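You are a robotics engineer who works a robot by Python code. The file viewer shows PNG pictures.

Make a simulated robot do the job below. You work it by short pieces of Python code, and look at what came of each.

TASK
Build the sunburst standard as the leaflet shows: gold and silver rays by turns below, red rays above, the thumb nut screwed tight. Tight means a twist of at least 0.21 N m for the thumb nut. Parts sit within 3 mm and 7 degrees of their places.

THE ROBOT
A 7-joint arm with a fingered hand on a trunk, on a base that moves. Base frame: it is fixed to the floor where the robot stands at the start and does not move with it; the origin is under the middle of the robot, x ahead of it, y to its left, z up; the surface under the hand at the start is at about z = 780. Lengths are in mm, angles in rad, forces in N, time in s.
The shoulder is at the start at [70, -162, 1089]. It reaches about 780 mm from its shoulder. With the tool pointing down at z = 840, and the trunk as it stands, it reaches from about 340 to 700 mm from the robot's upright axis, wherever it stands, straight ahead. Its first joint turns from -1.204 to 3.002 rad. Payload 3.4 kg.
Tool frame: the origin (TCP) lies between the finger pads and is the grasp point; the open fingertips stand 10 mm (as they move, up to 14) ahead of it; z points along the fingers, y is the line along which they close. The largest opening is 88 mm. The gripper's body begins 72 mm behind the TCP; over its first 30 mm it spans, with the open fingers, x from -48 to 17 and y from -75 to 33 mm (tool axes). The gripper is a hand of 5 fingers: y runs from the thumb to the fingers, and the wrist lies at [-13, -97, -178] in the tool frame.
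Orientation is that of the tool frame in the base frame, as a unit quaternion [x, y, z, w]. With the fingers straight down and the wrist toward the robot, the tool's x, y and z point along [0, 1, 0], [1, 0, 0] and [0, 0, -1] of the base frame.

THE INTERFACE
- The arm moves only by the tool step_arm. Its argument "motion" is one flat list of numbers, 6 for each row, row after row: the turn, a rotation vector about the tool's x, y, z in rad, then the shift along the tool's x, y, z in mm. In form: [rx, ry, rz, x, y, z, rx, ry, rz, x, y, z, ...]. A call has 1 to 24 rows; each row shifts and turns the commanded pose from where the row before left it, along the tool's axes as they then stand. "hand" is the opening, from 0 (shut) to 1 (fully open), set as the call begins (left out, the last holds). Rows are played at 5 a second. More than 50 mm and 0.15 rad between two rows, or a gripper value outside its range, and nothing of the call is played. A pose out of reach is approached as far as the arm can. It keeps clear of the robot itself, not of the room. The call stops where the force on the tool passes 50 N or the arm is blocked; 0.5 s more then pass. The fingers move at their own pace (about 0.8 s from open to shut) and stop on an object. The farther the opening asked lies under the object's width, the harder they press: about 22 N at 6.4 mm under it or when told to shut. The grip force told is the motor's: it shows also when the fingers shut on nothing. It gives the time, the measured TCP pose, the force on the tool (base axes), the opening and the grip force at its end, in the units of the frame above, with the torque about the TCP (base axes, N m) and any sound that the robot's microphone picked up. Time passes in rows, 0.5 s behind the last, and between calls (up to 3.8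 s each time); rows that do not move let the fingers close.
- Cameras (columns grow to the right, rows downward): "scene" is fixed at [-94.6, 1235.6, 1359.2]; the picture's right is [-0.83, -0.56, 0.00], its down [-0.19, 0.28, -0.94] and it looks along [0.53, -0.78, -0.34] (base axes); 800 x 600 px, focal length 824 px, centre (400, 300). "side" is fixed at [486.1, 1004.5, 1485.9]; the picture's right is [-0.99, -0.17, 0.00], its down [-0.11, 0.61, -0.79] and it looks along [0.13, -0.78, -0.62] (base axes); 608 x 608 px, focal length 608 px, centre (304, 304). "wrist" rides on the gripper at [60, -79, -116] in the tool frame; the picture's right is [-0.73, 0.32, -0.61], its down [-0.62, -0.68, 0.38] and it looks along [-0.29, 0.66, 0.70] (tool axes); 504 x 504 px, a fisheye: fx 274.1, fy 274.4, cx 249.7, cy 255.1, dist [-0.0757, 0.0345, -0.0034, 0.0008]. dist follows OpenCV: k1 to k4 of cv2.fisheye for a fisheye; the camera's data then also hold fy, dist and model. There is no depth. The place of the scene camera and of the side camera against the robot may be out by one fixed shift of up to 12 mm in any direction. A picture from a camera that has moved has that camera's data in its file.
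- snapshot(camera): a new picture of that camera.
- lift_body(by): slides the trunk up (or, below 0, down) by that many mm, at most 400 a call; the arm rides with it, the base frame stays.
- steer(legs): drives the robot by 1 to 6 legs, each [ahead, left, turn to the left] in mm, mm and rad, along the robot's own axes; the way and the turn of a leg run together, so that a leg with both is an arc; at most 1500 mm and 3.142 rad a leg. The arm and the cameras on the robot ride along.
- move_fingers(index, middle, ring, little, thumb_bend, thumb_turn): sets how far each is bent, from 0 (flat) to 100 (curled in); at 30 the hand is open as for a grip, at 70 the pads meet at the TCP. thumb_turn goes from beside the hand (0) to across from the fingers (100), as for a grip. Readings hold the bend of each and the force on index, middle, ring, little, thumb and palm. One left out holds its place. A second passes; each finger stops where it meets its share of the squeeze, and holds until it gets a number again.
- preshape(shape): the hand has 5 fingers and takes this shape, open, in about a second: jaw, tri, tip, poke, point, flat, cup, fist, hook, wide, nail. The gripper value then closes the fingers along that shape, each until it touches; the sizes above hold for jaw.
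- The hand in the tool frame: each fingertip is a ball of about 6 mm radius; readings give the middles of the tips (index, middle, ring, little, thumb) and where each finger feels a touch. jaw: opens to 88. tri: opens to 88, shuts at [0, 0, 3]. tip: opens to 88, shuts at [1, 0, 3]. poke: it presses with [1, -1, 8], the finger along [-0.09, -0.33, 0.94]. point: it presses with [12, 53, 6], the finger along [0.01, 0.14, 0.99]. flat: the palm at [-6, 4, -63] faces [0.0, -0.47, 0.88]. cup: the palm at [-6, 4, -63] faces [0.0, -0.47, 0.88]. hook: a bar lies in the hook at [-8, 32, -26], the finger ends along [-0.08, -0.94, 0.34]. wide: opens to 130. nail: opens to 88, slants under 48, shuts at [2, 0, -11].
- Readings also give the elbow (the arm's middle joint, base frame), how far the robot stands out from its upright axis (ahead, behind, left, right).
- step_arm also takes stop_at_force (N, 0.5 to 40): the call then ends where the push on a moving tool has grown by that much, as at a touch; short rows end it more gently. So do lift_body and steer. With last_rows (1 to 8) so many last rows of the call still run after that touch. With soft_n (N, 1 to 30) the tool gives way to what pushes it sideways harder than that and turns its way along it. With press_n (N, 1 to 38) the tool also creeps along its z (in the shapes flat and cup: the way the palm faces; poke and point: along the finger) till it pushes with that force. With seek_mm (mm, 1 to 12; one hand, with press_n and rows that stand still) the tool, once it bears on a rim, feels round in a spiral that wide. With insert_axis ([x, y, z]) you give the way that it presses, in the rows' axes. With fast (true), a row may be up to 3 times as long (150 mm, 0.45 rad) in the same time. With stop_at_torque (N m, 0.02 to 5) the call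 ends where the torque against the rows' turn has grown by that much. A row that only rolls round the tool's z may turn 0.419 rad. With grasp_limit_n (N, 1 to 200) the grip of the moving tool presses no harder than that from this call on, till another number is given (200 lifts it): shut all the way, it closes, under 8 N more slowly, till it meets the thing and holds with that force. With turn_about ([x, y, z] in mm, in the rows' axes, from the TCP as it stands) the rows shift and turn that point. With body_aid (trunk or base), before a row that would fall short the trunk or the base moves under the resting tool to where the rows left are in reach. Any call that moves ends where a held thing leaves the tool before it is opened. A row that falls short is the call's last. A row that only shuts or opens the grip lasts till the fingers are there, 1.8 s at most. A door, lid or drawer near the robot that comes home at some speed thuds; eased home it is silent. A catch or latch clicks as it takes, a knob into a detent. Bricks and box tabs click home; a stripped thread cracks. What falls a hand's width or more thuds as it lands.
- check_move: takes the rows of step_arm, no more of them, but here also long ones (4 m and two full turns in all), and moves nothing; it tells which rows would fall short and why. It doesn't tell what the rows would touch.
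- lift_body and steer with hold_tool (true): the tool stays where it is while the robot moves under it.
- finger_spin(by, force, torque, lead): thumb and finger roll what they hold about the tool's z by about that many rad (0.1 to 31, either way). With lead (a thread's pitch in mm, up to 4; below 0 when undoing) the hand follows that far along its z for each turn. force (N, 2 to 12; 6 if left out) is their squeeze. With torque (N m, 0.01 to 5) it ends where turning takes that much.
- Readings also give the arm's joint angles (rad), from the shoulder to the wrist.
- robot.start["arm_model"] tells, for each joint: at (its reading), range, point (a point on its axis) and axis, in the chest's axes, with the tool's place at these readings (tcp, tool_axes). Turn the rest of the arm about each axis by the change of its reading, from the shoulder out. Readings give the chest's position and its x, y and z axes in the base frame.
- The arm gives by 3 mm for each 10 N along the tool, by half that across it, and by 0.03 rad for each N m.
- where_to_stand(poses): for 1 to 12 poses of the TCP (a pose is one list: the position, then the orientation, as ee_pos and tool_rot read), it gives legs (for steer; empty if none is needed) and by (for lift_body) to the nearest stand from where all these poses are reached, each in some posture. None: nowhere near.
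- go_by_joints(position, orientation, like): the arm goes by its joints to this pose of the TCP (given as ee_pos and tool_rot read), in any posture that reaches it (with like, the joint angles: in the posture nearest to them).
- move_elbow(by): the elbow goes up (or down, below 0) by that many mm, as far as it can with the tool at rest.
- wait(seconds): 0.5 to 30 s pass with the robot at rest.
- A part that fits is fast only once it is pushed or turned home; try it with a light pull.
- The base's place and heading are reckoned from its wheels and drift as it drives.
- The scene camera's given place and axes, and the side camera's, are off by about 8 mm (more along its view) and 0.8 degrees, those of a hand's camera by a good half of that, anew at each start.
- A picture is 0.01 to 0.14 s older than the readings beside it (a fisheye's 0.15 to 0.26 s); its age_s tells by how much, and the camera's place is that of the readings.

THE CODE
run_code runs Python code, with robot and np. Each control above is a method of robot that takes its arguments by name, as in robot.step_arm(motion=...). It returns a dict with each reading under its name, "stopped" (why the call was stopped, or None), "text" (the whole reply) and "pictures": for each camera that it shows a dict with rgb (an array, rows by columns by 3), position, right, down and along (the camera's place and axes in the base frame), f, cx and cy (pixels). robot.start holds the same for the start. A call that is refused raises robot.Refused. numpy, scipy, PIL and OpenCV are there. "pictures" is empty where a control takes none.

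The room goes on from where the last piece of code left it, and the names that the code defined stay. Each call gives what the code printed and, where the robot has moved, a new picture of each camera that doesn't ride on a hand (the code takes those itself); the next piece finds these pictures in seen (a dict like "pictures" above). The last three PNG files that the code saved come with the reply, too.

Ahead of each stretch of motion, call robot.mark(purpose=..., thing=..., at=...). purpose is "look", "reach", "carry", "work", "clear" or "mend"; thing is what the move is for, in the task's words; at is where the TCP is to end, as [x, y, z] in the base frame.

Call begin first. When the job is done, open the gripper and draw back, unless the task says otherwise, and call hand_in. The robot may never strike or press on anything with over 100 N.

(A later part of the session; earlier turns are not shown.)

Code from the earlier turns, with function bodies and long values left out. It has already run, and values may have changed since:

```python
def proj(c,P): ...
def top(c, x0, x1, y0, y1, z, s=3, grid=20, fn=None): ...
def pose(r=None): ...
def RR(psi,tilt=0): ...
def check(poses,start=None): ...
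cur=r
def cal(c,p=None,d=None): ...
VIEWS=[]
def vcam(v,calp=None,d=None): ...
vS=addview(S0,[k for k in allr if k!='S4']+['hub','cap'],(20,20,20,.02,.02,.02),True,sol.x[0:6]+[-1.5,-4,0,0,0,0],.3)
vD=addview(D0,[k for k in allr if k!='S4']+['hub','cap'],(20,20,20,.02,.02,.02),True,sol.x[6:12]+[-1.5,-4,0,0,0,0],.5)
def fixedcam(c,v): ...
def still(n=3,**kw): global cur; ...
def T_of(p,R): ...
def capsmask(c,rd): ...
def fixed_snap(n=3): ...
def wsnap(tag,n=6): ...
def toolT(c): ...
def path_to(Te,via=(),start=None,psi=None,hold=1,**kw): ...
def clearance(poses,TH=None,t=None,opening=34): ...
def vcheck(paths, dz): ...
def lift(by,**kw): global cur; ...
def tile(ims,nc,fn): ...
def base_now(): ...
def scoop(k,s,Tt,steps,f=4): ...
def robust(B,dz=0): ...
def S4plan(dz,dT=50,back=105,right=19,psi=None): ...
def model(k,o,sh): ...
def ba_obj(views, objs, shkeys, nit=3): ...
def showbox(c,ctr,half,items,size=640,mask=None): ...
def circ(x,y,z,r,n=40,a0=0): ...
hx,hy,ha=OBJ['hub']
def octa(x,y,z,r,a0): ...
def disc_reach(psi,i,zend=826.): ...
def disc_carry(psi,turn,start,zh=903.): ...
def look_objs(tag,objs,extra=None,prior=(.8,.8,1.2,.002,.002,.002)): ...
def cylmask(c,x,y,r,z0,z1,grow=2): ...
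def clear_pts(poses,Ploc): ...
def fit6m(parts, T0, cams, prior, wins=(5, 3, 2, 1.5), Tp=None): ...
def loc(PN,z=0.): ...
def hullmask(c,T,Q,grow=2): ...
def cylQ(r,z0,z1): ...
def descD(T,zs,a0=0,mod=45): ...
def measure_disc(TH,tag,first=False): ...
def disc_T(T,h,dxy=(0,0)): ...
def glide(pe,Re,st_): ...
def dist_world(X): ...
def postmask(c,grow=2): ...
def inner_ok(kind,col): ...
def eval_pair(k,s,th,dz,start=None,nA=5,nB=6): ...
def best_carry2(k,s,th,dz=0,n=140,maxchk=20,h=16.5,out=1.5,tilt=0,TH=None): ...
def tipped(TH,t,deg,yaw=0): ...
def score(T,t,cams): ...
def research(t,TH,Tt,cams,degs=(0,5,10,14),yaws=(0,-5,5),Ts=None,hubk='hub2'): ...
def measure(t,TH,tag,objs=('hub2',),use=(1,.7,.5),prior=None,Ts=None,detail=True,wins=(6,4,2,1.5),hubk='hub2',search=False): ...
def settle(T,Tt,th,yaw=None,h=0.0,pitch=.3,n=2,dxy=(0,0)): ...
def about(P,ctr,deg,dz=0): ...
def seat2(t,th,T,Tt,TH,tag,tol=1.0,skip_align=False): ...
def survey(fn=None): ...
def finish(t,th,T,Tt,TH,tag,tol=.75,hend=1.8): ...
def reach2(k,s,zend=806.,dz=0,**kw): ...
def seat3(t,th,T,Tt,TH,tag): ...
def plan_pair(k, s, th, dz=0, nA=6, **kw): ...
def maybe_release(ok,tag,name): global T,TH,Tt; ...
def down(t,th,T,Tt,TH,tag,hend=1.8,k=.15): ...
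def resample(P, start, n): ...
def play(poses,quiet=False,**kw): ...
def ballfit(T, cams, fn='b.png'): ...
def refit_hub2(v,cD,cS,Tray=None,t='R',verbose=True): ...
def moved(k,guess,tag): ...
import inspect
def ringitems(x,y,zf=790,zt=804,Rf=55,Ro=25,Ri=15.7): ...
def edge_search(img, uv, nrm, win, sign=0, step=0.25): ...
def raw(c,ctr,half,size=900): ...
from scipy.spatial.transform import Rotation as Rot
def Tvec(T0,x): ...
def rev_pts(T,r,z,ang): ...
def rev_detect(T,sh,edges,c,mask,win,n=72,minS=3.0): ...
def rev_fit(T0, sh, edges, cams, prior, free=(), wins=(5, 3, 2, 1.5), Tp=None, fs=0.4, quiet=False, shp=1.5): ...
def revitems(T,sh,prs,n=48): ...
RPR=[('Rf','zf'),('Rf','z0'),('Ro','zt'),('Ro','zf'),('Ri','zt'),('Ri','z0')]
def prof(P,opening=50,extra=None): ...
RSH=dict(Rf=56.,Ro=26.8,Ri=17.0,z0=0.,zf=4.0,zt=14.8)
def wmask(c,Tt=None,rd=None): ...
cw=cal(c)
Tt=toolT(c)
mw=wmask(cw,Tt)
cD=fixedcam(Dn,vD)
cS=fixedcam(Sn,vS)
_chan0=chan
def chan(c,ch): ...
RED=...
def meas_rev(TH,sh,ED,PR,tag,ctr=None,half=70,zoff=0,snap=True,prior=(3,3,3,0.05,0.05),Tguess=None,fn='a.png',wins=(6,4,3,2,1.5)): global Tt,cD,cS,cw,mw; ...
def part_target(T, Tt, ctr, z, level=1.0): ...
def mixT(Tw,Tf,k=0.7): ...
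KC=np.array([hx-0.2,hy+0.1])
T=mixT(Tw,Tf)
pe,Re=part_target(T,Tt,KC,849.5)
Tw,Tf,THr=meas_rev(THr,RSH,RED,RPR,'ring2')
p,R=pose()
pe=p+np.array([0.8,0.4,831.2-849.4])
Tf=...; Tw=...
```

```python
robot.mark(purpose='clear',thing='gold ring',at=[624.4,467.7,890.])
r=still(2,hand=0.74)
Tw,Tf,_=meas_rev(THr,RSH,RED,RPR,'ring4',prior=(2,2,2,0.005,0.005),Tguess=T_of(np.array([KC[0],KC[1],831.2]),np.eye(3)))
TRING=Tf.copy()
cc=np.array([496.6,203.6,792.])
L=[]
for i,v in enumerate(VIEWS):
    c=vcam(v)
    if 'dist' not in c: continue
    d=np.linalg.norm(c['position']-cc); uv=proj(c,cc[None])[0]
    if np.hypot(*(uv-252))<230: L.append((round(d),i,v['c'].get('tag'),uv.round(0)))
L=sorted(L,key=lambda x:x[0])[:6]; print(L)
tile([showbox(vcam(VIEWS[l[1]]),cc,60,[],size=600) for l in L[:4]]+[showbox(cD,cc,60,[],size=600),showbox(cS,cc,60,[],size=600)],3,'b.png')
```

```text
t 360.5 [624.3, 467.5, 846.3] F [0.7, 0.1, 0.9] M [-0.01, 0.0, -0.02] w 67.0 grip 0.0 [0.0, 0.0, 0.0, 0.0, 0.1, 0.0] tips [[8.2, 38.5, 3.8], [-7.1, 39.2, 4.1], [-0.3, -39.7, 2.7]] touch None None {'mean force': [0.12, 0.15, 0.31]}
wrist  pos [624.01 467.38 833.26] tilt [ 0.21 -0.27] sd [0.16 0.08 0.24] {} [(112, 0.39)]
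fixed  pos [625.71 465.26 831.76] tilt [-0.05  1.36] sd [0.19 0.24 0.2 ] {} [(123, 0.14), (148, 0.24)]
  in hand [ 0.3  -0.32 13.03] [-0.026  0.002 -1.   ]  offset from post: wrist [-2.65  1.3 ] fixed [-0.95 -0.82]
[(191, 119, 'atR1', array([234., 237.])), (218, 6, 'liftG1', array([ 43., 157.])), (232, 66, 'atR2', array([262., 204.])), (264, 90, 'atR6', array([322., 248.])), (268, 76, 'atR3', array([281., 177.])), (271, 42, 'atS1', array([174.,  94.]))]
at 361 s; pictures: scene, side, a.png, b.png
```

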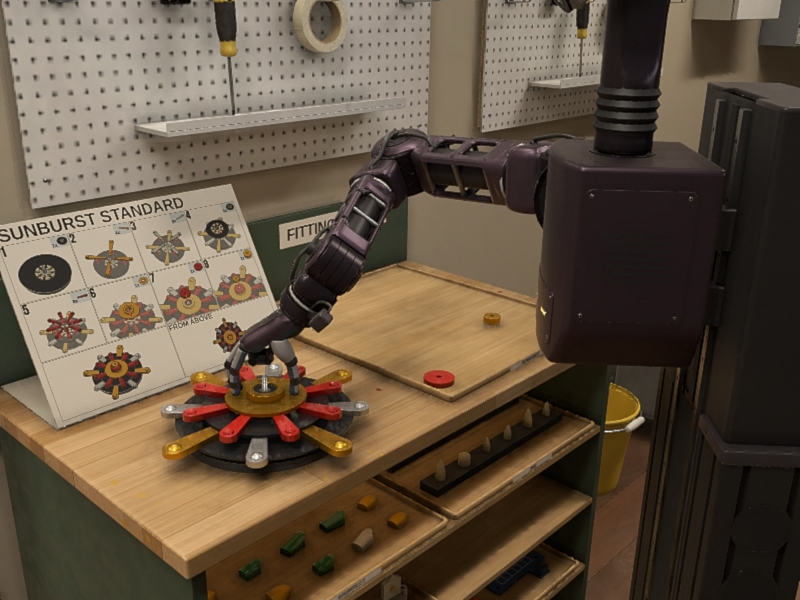

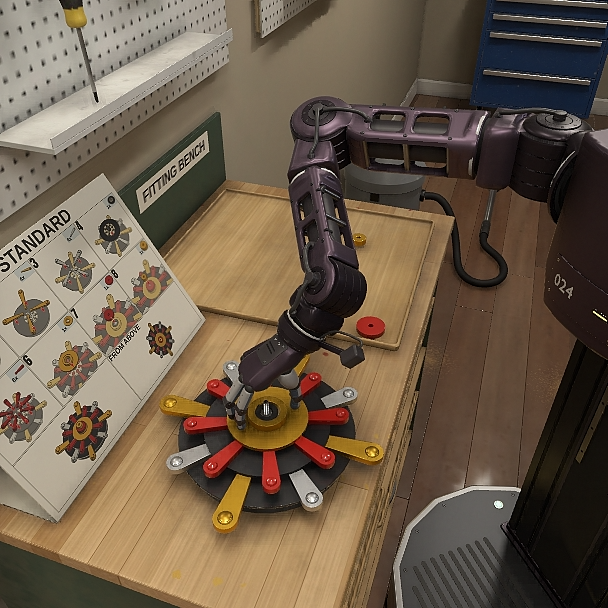

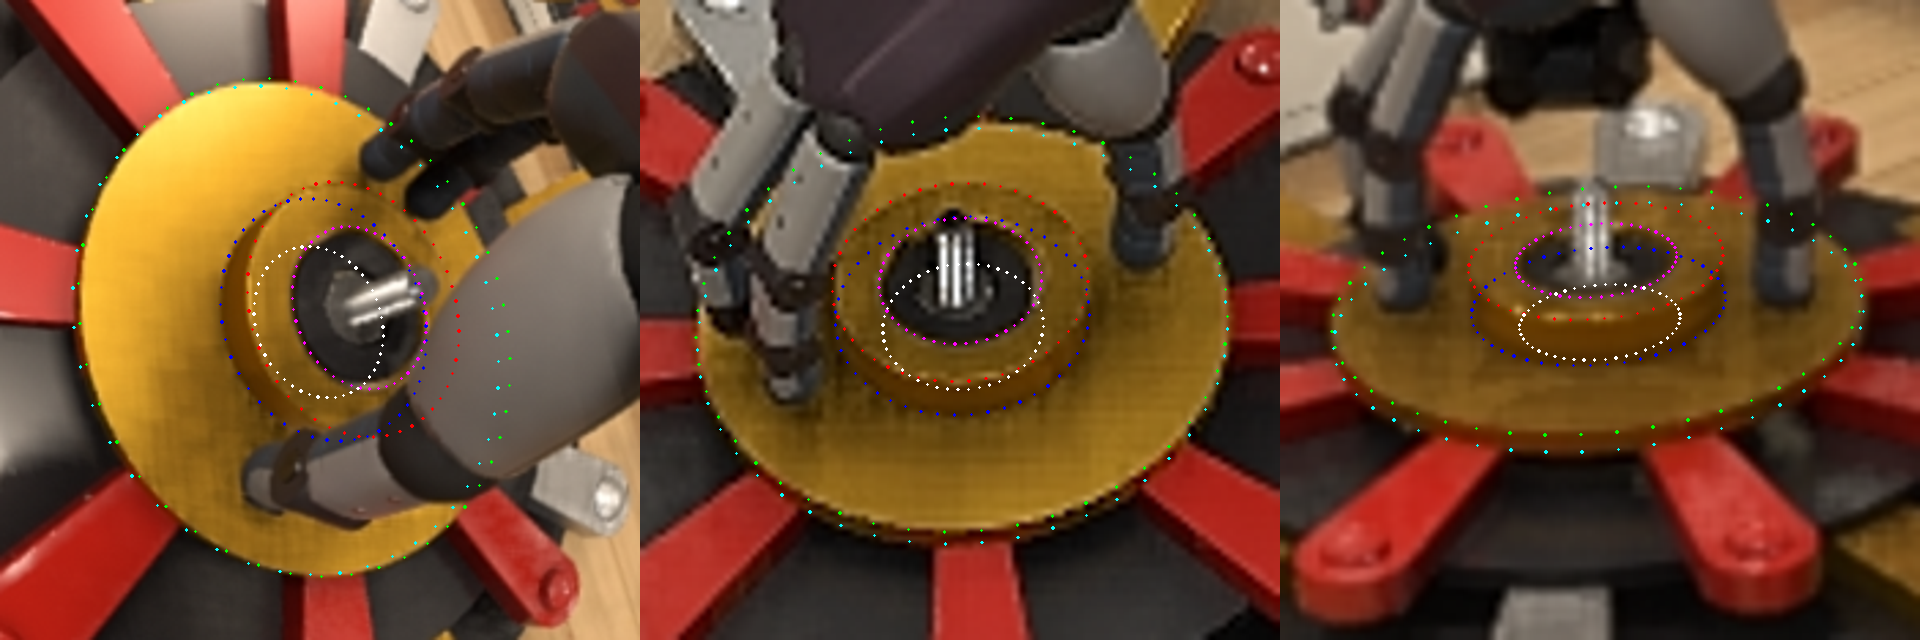

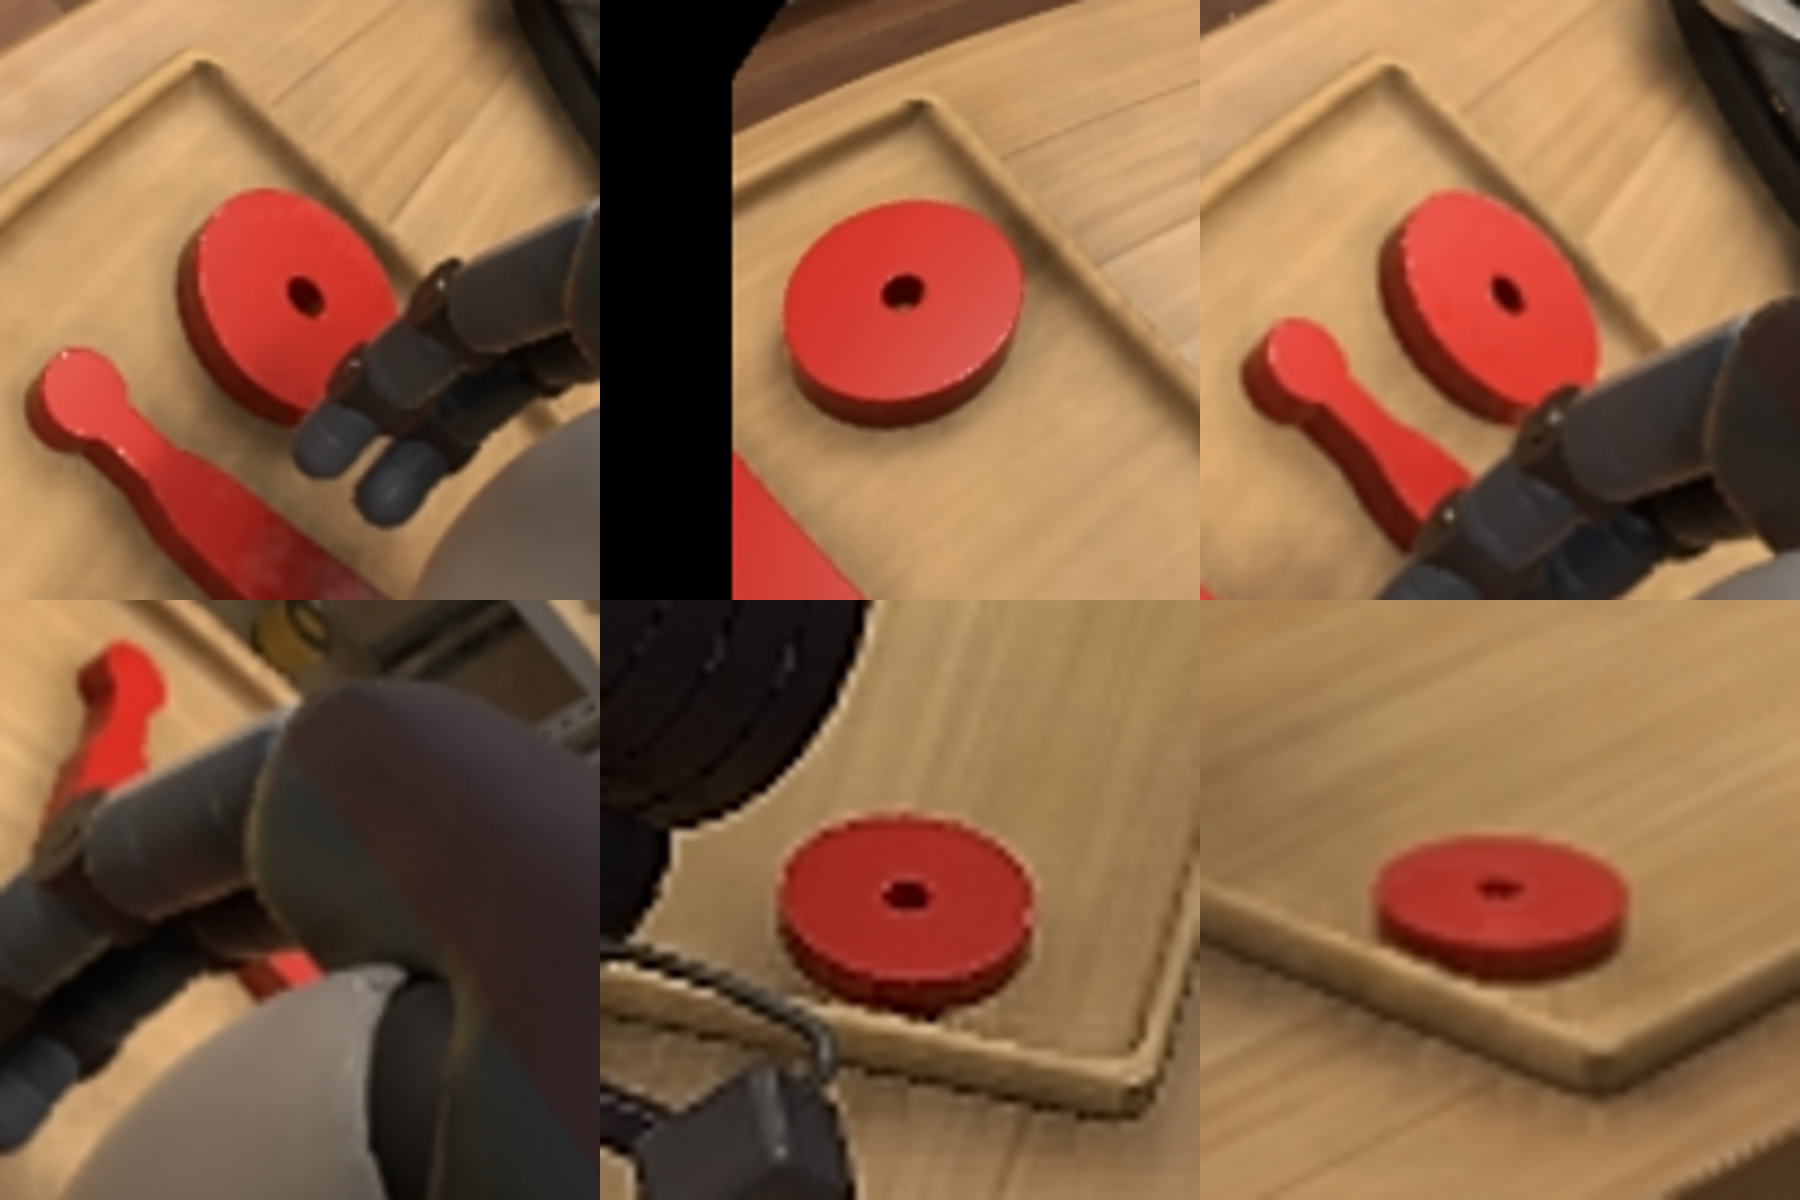

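```python
CSH=dict(Rc=24.9,Rh=4.5,z0=0.,zt=8.)
CED=[('Rc','zt','far',88,'Rr',-1),('Rc','z0','near',70,'Rr',-1,0.6),('Rc','zt','near',70,'L',-1,0.8),('Rh','zt','far',180,'L',+1,0.6)]
CPR=[('Rc','zt'),('Rc','z0'),('Rh','zt')]
Tc=T_of(np.array([496.6,203.6,786.4]),np.eye(3))
for i in (119,6,66):
    rev_fit(Tc,CSH,CED,[(vcam(VIEWS[i]),None,1)],(3,3,0.01,1e-4,1e-4),free=('Rc','Rh','zt'),wins=(3,2,1.5))
rev_fit(Tc,CSH,CED,[(cD,None,1),(cS,None,1)],(3,3,2,1e-4,1e-4),free=('Rc','Rh','zt'),wins=(3,2,1.5))
a=top(vcam(VIEWS[6]),430,570,150,270,793,s=6,grid=10)
b=top(cD,430,570,150,270,793,s=6,grid=10)
tile([a,b],2,'a.png')
```

```text
pos [495.94 203.47 786.4 ] tilt [ 0. -0.] sd [0.11 0.19 0.01] {'Rc': np.float64(24.82), 'Rh': np.float64(4.12), 'zt': np.float64(7.91)} [(145, 0.12)]
  pos [496.05 203.8  786.4 ] tilt [-0. -0.] sd [0.15 0.14 0.01] {'Rc': np.float64(24.96), 'Rh': np.float64(4.06), 'zt': np.float64(8.0)} [(161, 0.11)]
  pos [495.79 203.25 786.4 ] tilt [ 0. -0.] sd [0.11 0.23 0.01] {'Rc': np.float64(24.58), 'Rh': np.float64(3.63), 'zt': np.float64(8.0)} [(159, 0.14)]
  pos [497.68 202.8  787.11] tilt [0. 0.] sd [0.13 0.29 0.3 ] {'Rc': np.float64(24.6), 'Rh': np.float64(3.92), 'zt': np.float64(7.71)} [(162, 0.08), (158, 0.15)]
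at 361 s; pictures: a.png
```

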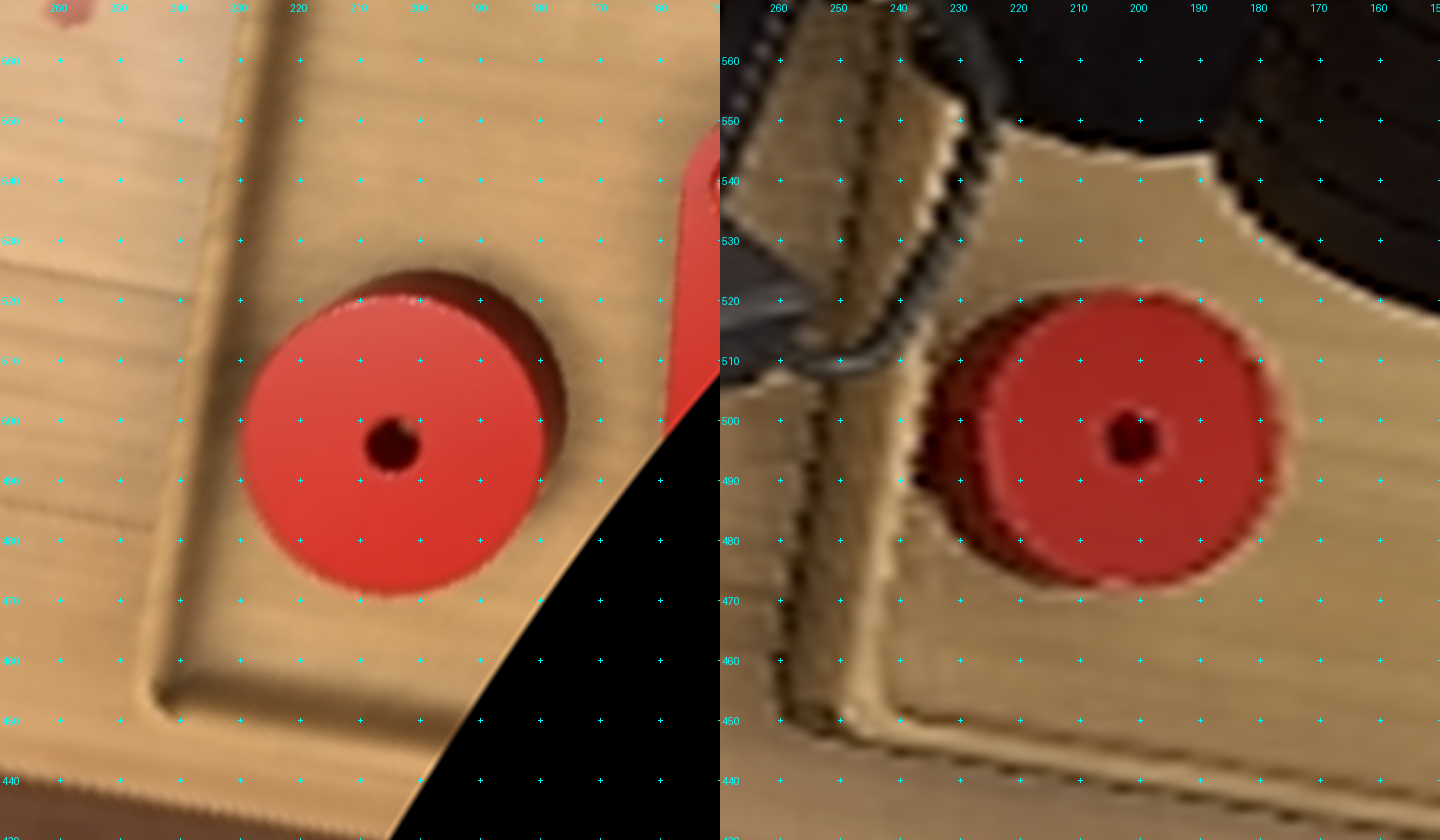

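```python
Tc=T_of(np.array([496.6,203.4,786.4]),np.eye(3))
p0,R0=pose()
def cap_path(psi):
    pe=np.array([496.6,203.4,822.])
    via=[(624.4,467.5,862,30),(620,458,890,28),(585,385,897,30+(psi-30)*.35),(520,250,862,30+(psi-30)*.85)]
    return path_to(T_of(pe,RR(psi)),via=via,psi=psi)
for psi in (-35,-20,-9,0,10):
    P=cap_path(psi)
    print(psi,len(P),clearance(P,opening=66),robust(list(P)+[(np.array([496.6,203.4,796]),RR(psi))]))
```

```text
-35 12 {'post': 16, 'leaflet': 179, 'wall': 310} +0 (row 5: joint 4, 6 at its end (1 is at the shoulder); short 
-20 11 {'post': 15, 'leaflet': 179, 'wall': 310} +0 (row 5: joint 4, 6 at its end (1 is at the shoulder); short 
-9 11 {'post': 15, 'leaflet': 179, 'wall': 310} +0 (row 4: joint 4, 6 at its end (1 is at the shoulder); short 
0 11 {'post': 15, 'leaflet': 179, 'wall': 310} +0 (row 4: joint 4, 6 at its end (1 is at the shoulder); short 
10 11 {'post': 15, 'leaflet': 179, 'wall': 310} +0 (row 5: joint 4 at its end (1 is at the shoulder); short by
at 361 s; pictures: scene, side
```

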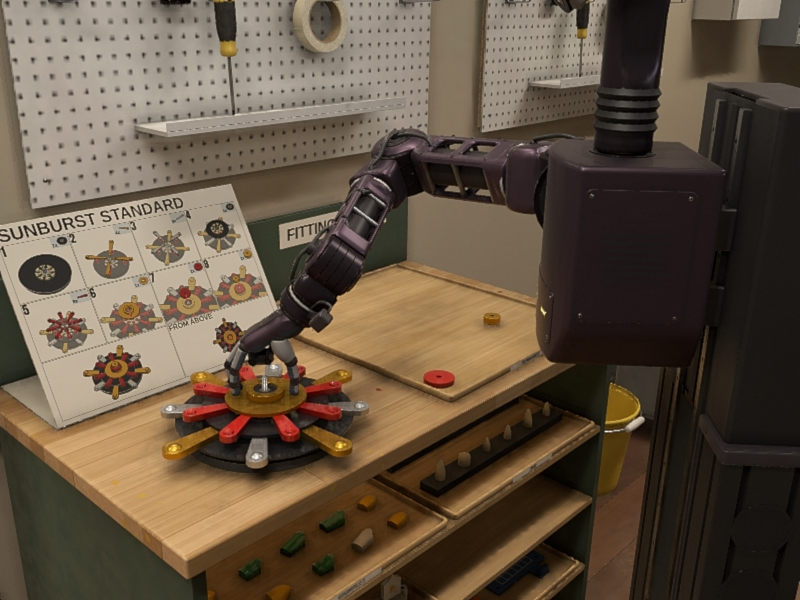

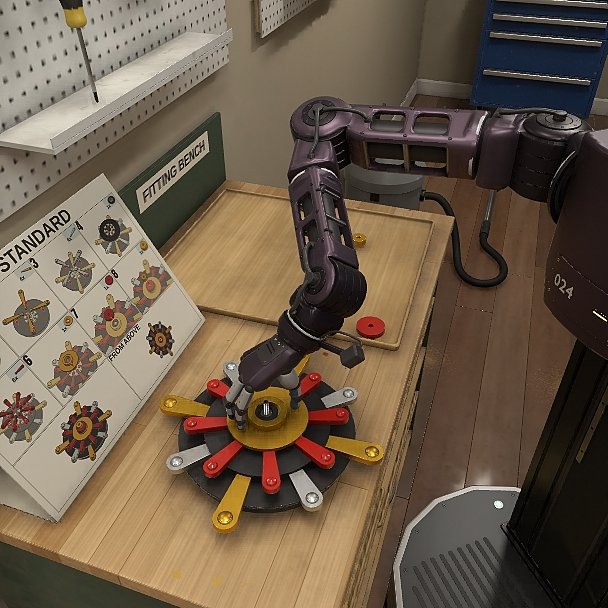

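```python
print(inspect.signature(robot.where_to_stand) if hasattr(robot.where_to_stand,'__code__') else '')
def q_of(R): return list(Rot.from_matrix(R).as_quat())
for psi in (-9,10,150,171):
    w=robot.where_to_stand(poses=[[496.6,203.4,796.]+q_of(RR(psi)),[496.6,203.4,850.]+q_of(RR(psi)),[hx,hy,890.]+q_of(RR(30 if psi<90 else 130)),[hx,hy,850.]+q_of(RR(30 if psi<90 else 130))])
    print(psi,w['text'][:300])
for psi in (-9,10):
    P=cap_path(psi)
    for dz in (80,120,160,200,250):
        print(psi,dz,vcheck([P,[(np.array([496.6,203.4,796]),RR(psi))]],dz)[:200])
```

```text
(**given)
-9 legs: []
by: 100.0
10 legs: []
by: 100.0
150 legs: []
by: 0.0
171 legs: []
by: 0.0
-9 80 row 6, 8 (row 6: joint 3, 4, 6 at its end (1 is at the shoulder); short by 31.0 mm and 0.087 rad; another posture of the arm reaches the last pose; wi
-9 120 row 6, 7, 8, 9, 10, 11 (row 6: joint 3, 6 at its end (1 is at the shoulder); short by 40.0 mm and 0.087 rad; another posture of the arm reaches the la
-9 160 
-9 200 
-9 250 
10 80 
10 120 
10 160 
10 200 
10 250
at 361 s; pictures: scene, side
```

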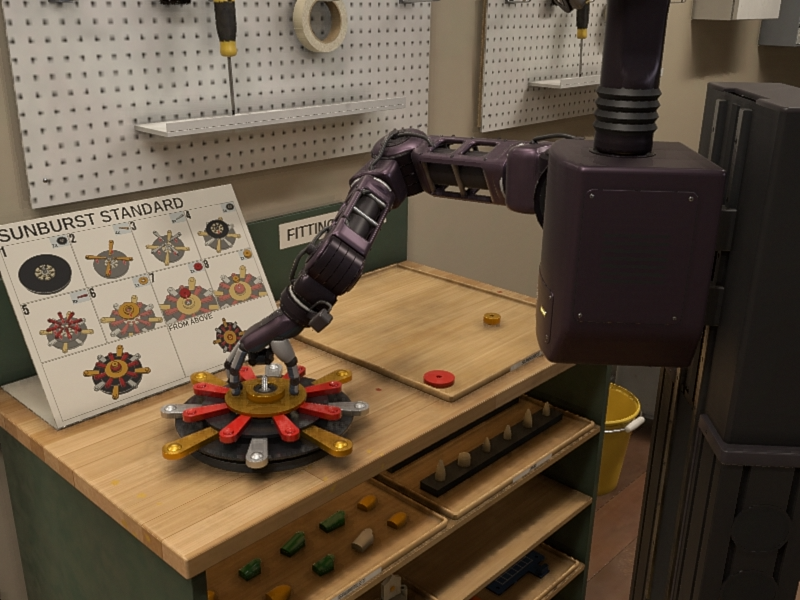

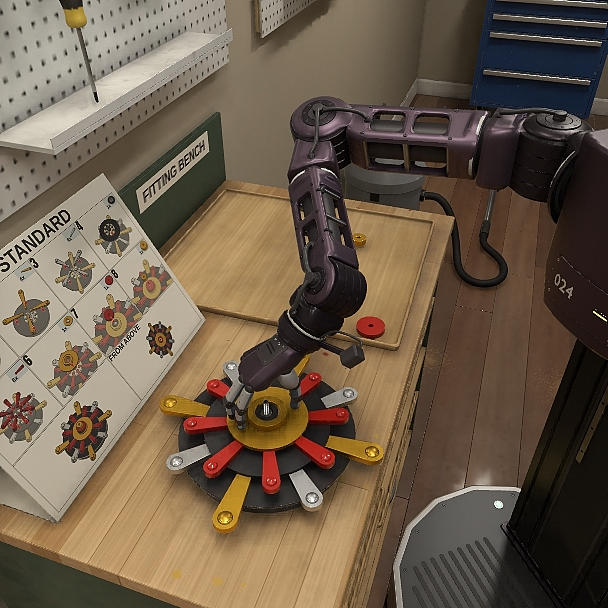

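```python
def chain(pts):
    # pts: list of (via,end(x,y,z),psi)
    out=[];st=pose()
    for via,e,psi in pts:
        P=path_to(T_of(np.array(e,float),RR(psi)),via=via,psi=psi,start=st,hold=0)
        out.append(P); st=P[-1]
    return out
for psi in (4,10):
  for dz in (100,120,140):
    A=chain([([(624.4,467.5,890,30),(585,385,897,24),(520,250,862,psi+3)],(496.6,203.4,822),psi),([],(496.6,203.4,796),psi),
             ([(497,204,815,psi),(520,260,870,psi+5),(590,400,895,25)],(hx,hy,888),30),([],(hx,hy,855),30)])
    print(psi,dz,'cap:',vcheck(A,dz)[:150])
for dz in (100,120,140):
    A=chain([([(624.4,467.5,890,30),(600,300,897,10),(550,0,850,-25)],(539.2,-67.3,810),-30),([],(539.2,-67.3,792),-30),
             ([(540,-60,830,-30),(590,250,890,10)],(hx,hy,890),45),([],(hx,hy,860),45),([],(hx,hy,860),-20)])
    print(dz,'nut:',vcheck(A,dz)[:250])
```

```text
4 100 cap: 
4 120 cap: 
4 140 cap: 
10 100 cap: 
10 120 cap: 
10 140 cap: 
100 nut: 
120 nut: 
140 nut: row 5 (row 5: joint 3, 7 at its end (1 is at the shoulder); short by 16.0 mm and 0.0 rad; another posture of the arm reaches the last pose; with body_
at 361 s; pictures: scene, side
```

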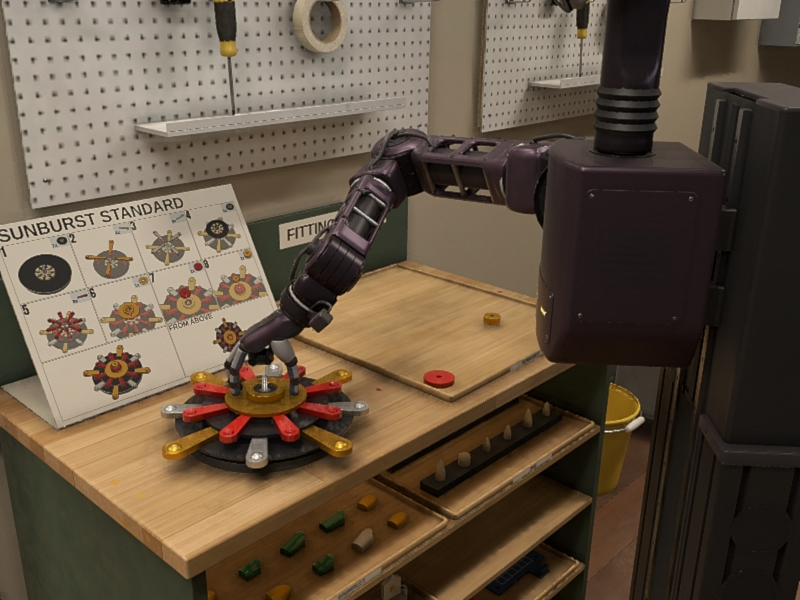

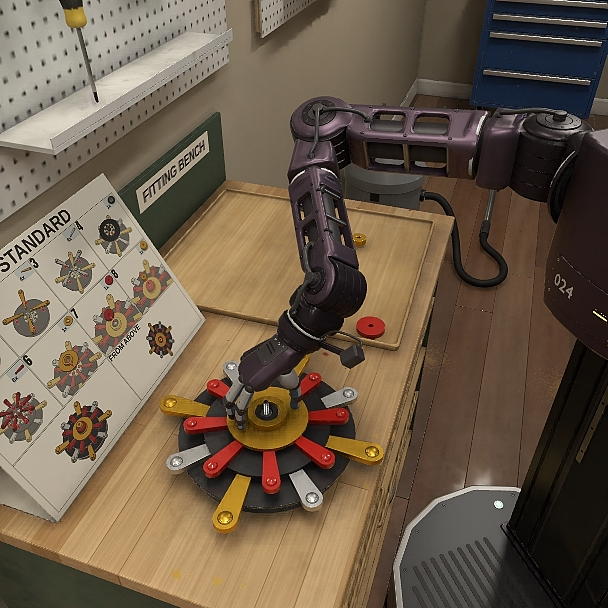

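```python
r=lift(110)
psi=6
p0,R0=pose()
pe=np.array([496.6,203.4,820.])
P=path_to(T_of(pe,RR(psi)),via=[(575,375,925,23),(515,240,862,psi+3)],psi=psi,hold=2)
c_=check(list(P)+[(np.array([496.6,203.4,796.]),RR(psi))]); print(len(P),'check:',c_,clearance(P,opening=66))
if not c_:
    robot.mark(purpose='reach',thing='red cap',at=[496.6,203.4,796.5])
    r=play(P,hand=0.68)
    c=wsnap('atCap'); cw=cal(c); Tt=toolT(c); mw=wmask(cw,Tt)
    Dn,Sn=fixed_snap(); cD=fixedcam(Dn,vD); cS=fixedcam(Sn,vS)
    CSH=dict(Rc=24.9,Rh=4.2,z0=0.,zt=8.)
    Tcw,_,_=rev_fit(Tc,CSH,CED,[(cw,mw,1)],(3,3,1,1e-4,1e-4),wins=(6,4,3,2,1.5))
    print('in tool',(np.linalg.inv(Tt)@Tcw)[:3,3],cur['fingertips'])
    tile([showbox(cc,Tc[:3,3]+[0,0,12],60,revitems(Tcw,CSH,CPR),size=640) for cc in (cw,cD,cS)],3,'a.png')
```

```text
lift [626.0, 466.4, 955.3] [147.7, 347.3, 1248.3] None
12 check:  {'post': 63, 'leaflet': 223, 'wall': 314}
t 365.7 pos [496.1 203.  821. ] psi 6.32 err [-0.5 -0.4  1. ] [-0.07 -0.25  0.32] F [0.0, 0.1, -0.1] w 60.0 q [ 0.84  1.38 -2.2   2.33 -0.36 -1.24  2.23] zc 1248.3 stopped: None
  pos [497.82 205.47 784.96] tilt [ 0. -0.] sd [0.15 0.09 0.25] {} [(150, 0.1)]
in tool [ 2.25693255  1.79702199 36.04748633] [[7.4, 35.2, 3.2], [-6.6, 36.3, 3.4], [-20.8, -6.1, -46.1], [-31.2, -6.3, -52.5], [0.5, -37.5, 1.4]]
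at 366 s; pictures: scene, side, a.png
```

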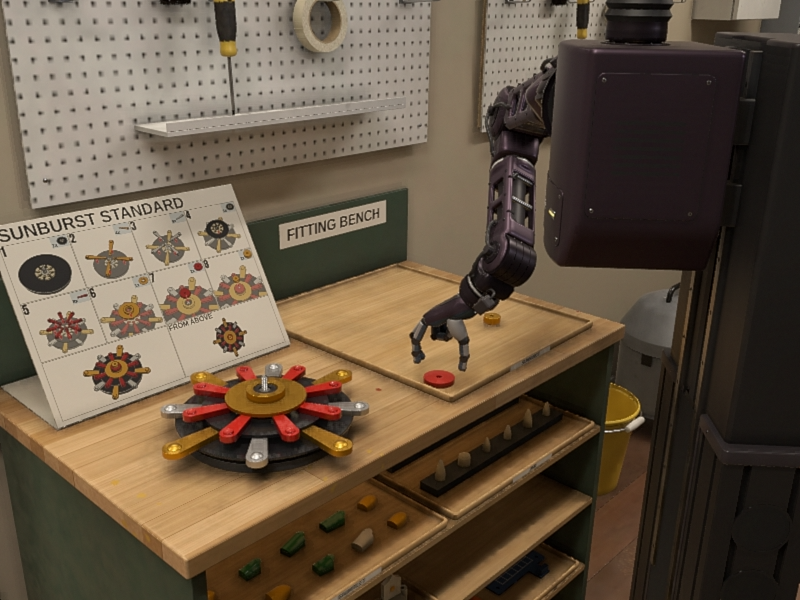

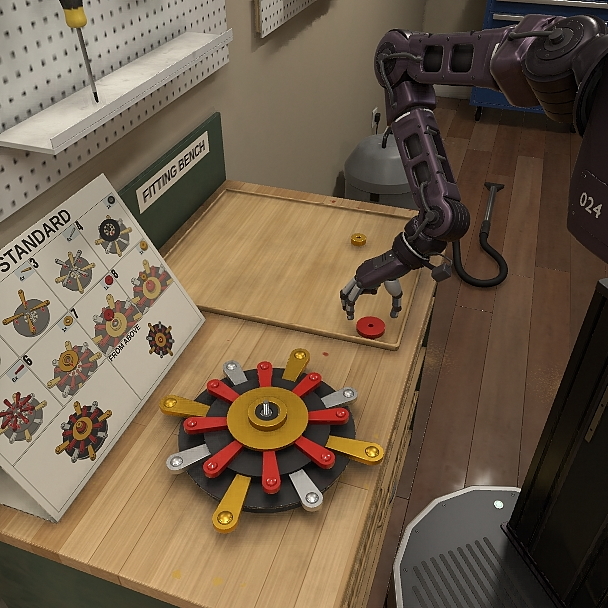

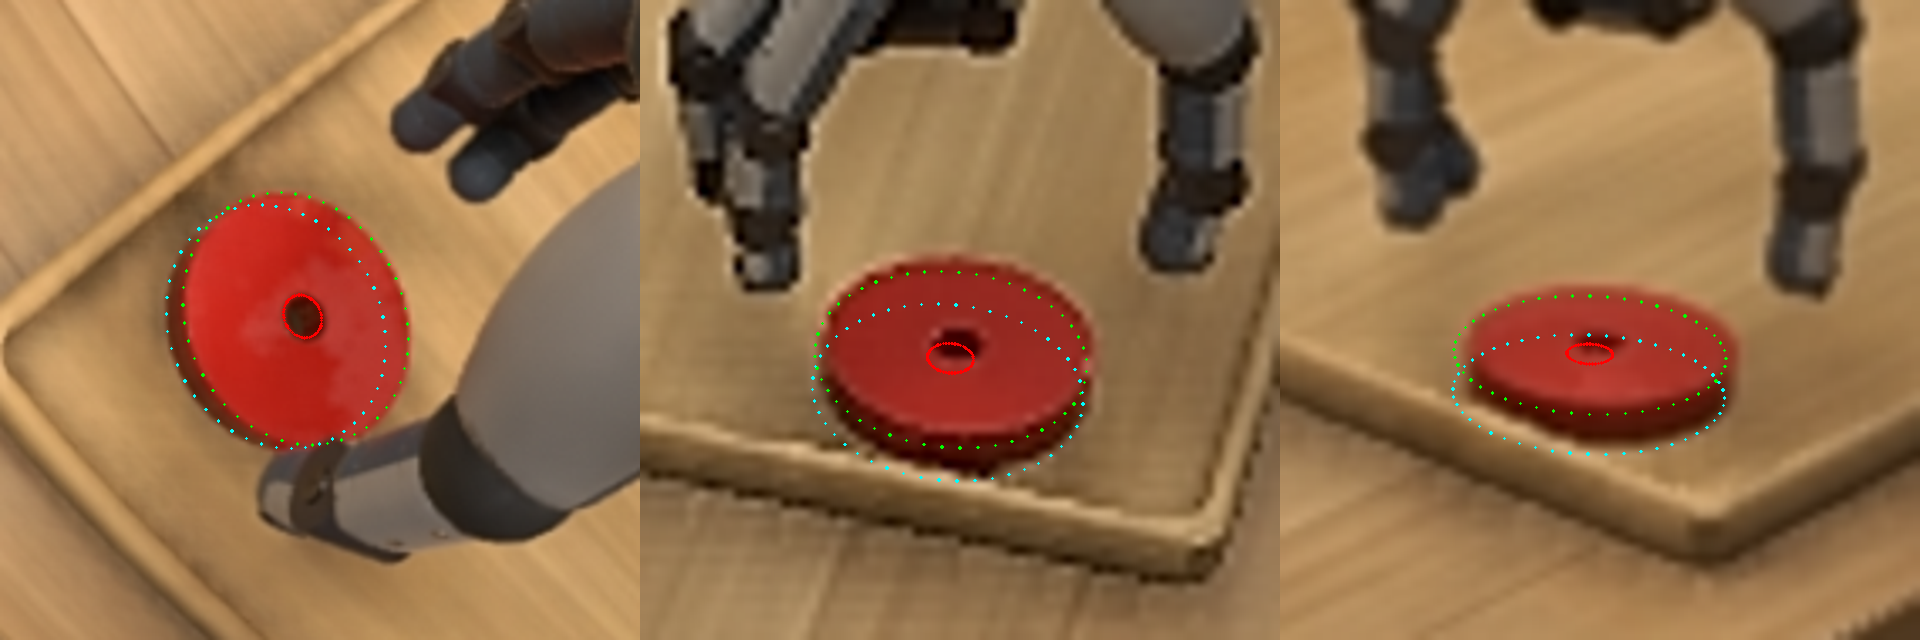

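```python
p,R=pose()
pe=p+R@np.array([2.4,1.5,35.4-10.3])
print(pe)
r=play(glide(pe,RR(6),[(.7,.25),(1,.6),(1,.87),(1,1),(1,1)]),stop_at_force=3)
c=wsnap('atCap2'); cw=cal(c); Tt=toolT(c); mw=wmask(cw,Tt)
Dn,Sn=fixed_snap(); cD=fixedcam(Dn,vD); cS=fixedcam(Sn,vS)
Tcw,_,_=rev_fit(Tcw,CSH,CED,[(cw,mw,1)],(3,3,2,1e-4,1e-4),wins=(6,4,3,2,1.5))
print('in tool',(np.linalg.inv(Tt)@Tcw)[:3,3],cur['fingertips'],cur['finger forces'])
tile([showbox(cc,Tc[:3,3]+[0,0,12],55,revitems(Tcw,CSH,CPR) if cc is cw else [],size=640) for cc in (cw,cD,cS)],3,'a.png')
```

```text
[497.43480932 205.5210465  795.90253781]
t 367.3 pos [498.6 204.3 797.9] psi 5.91 err [ 1.2 -1.2  2. ] [-0.33  0.14 -0.09] F [-1.3, -0.3, 0.3] w 60.0 q [ 0.8   1.3  -2.18  2.25 -0.35 -1.24  2.28] zc 1248.3 stopped: None
  pos [497.25 202.64 786.78] tilt [ 0. -0.] sd [0.18 0.1  0.28] {} [(131, 0.13)]
in tool [-1.46118922 -1.48237288 11.12733728] [[7.4, 35.2, 3.2], [-6.6, 36.3, 3.4], [-20.8, -6.1, -46.1], [-31.2, -6.3, -52.5], [0.5, -37.5, 1.4]] [0.1, 0.0, 0.0, 0.0, 0.0, 0.1]
at 367 s; pictures: scene, side, a.png
```

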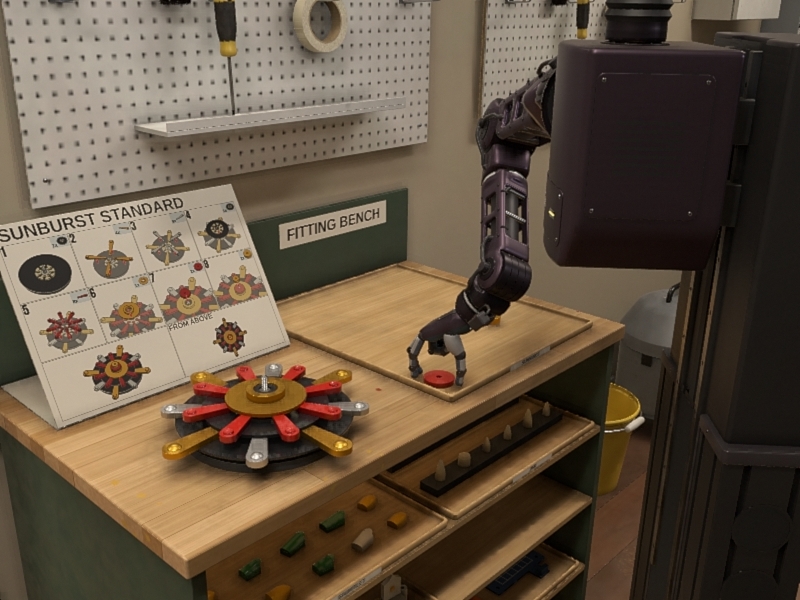

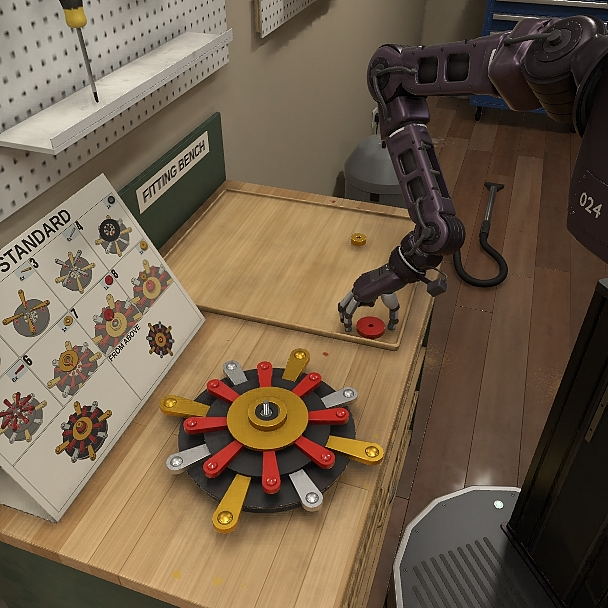

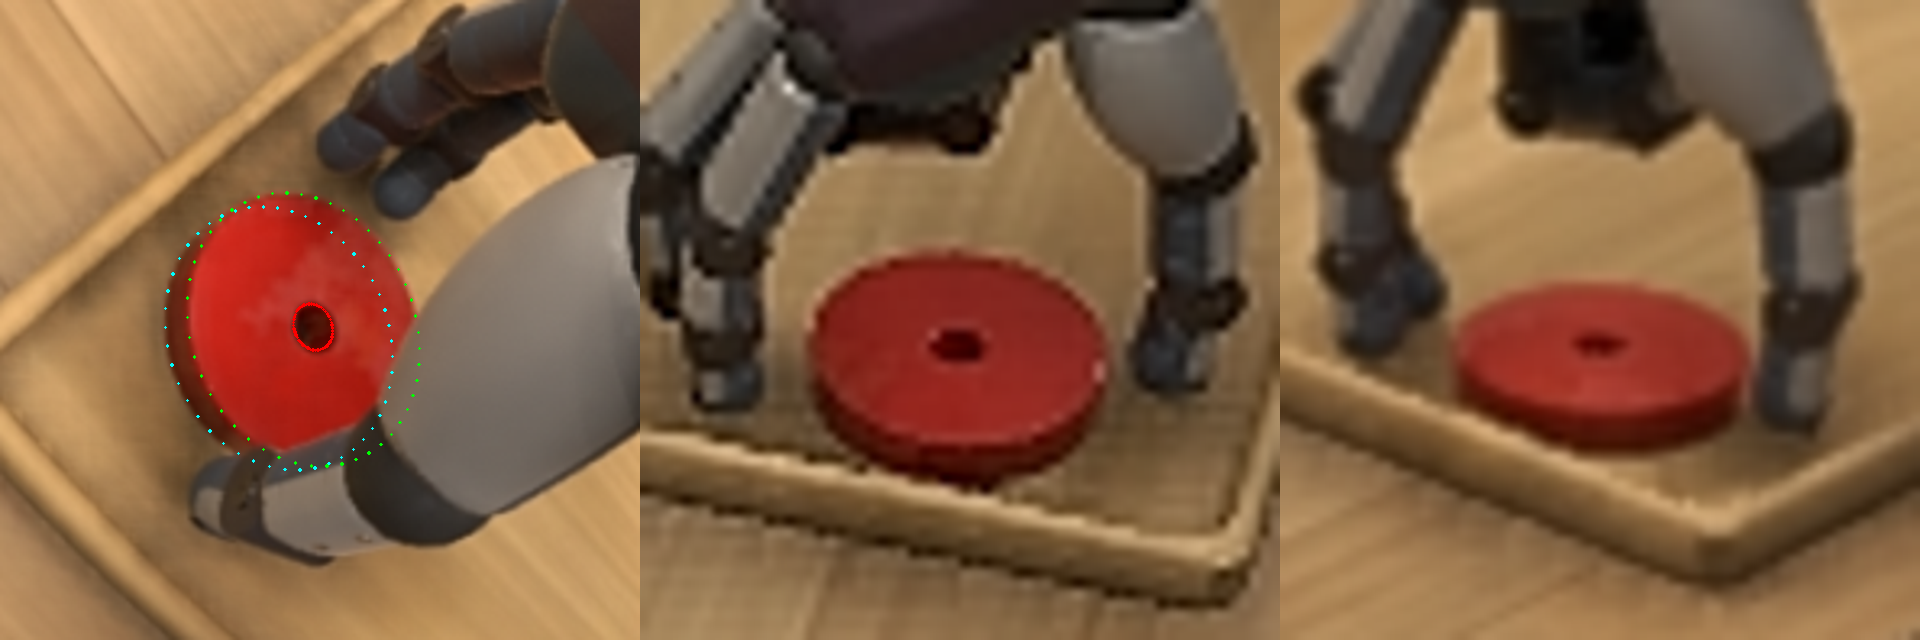

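```python
p,R=pose()
pe=p+R@np.array([-1.3,-0.9,1.5])
r=play(glide(pe,R,[(1,1),(1,1)]),stop_at_force=3)
c=wsnap('atCap3'); cw=cal(c); Tt=toolT(c); mw=wmask(cw,Tt)
Tcw,_,_=rev_fit(Tcw,CSH,CED,[(cw,mw,1)],(3,3,2,1e-4,1e-4),wins=(6,4,3,2,1.5))
it=(np.linalg.inv(Tt)@Tcw)[:3,3]; print('in tool',it,cur['finger forces'])
if it[2]<10.5 and abs(it[0])<2.0:
    r=still(4,hand=0,grasp_limit_n=14)
    Tw,Tf,THc=meas_rev(np.linalg.inv(Tt)@Tcw,CSH,CED,CPR,'gripCap',half=50,zoff=8,prior=(3,3,2,0.03,0.03))
```

```text
t 367.8 pos [497.1 204.6 795.6] psi 5.91 err [-0.7  1.7 -0.8] [-0.08 -0.09  0.  ] F [0.4, 0.0, 0.7] w 60.3 q [ 0.8   1.3  -2.18  2.24 -0.36 -1.24  2.29] zc 1248.4 stopped: None
  pos [495.91 203.96 785.76] tilt [ 0. -0.] sd [0.19 0.1  0.28] {} [(133, 0.12)]
in tool [-0.46293282 -1.23521861  9.84294855] [0.0, 0.3, 0.1, 0.1, 0.1, 0.1]
t 369.8 [496.9, 204.6, 795.6] F [-0.1, -1.3, 0.6] M [-0.02, -0.04, -0.05] w 38.9 grip 14.2 [6.0, 7.8, 0.0, 0.0, 12.7, 0.0] tips [[7.9, 25.8, 3.6], [-6.5, 26.7, 3.4], [0.4, -27.4, 3.2]] touch [[6.4, 22.8, 4.1], [-6.9, 23.0, 3.3], None, None, [-0.7, -23.8, 3.5]] None {'mean force': [0.3, 0.21, 0.96]}
wrist  pos [497.43 204.43 787.49] tilt [ 0.57 -1.1 ] sd [0.42 0.25 0.55] {} [(103, 0.11)]
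fixed  pos [498.63 202.64 787.46] tilt [ 0.35 -0.89] sd [0.16 0.36 0.24] {} [(145, 0.09), (135, 0.17)]
  in hand [-0.19  0.51  8.11] [-0.025  0.007 -1.   ]  offset from post: wrist [-129.24 -261.65] fixed [-128.03 -263.44]
at 370 s; pictures: scene, side, a.png
```

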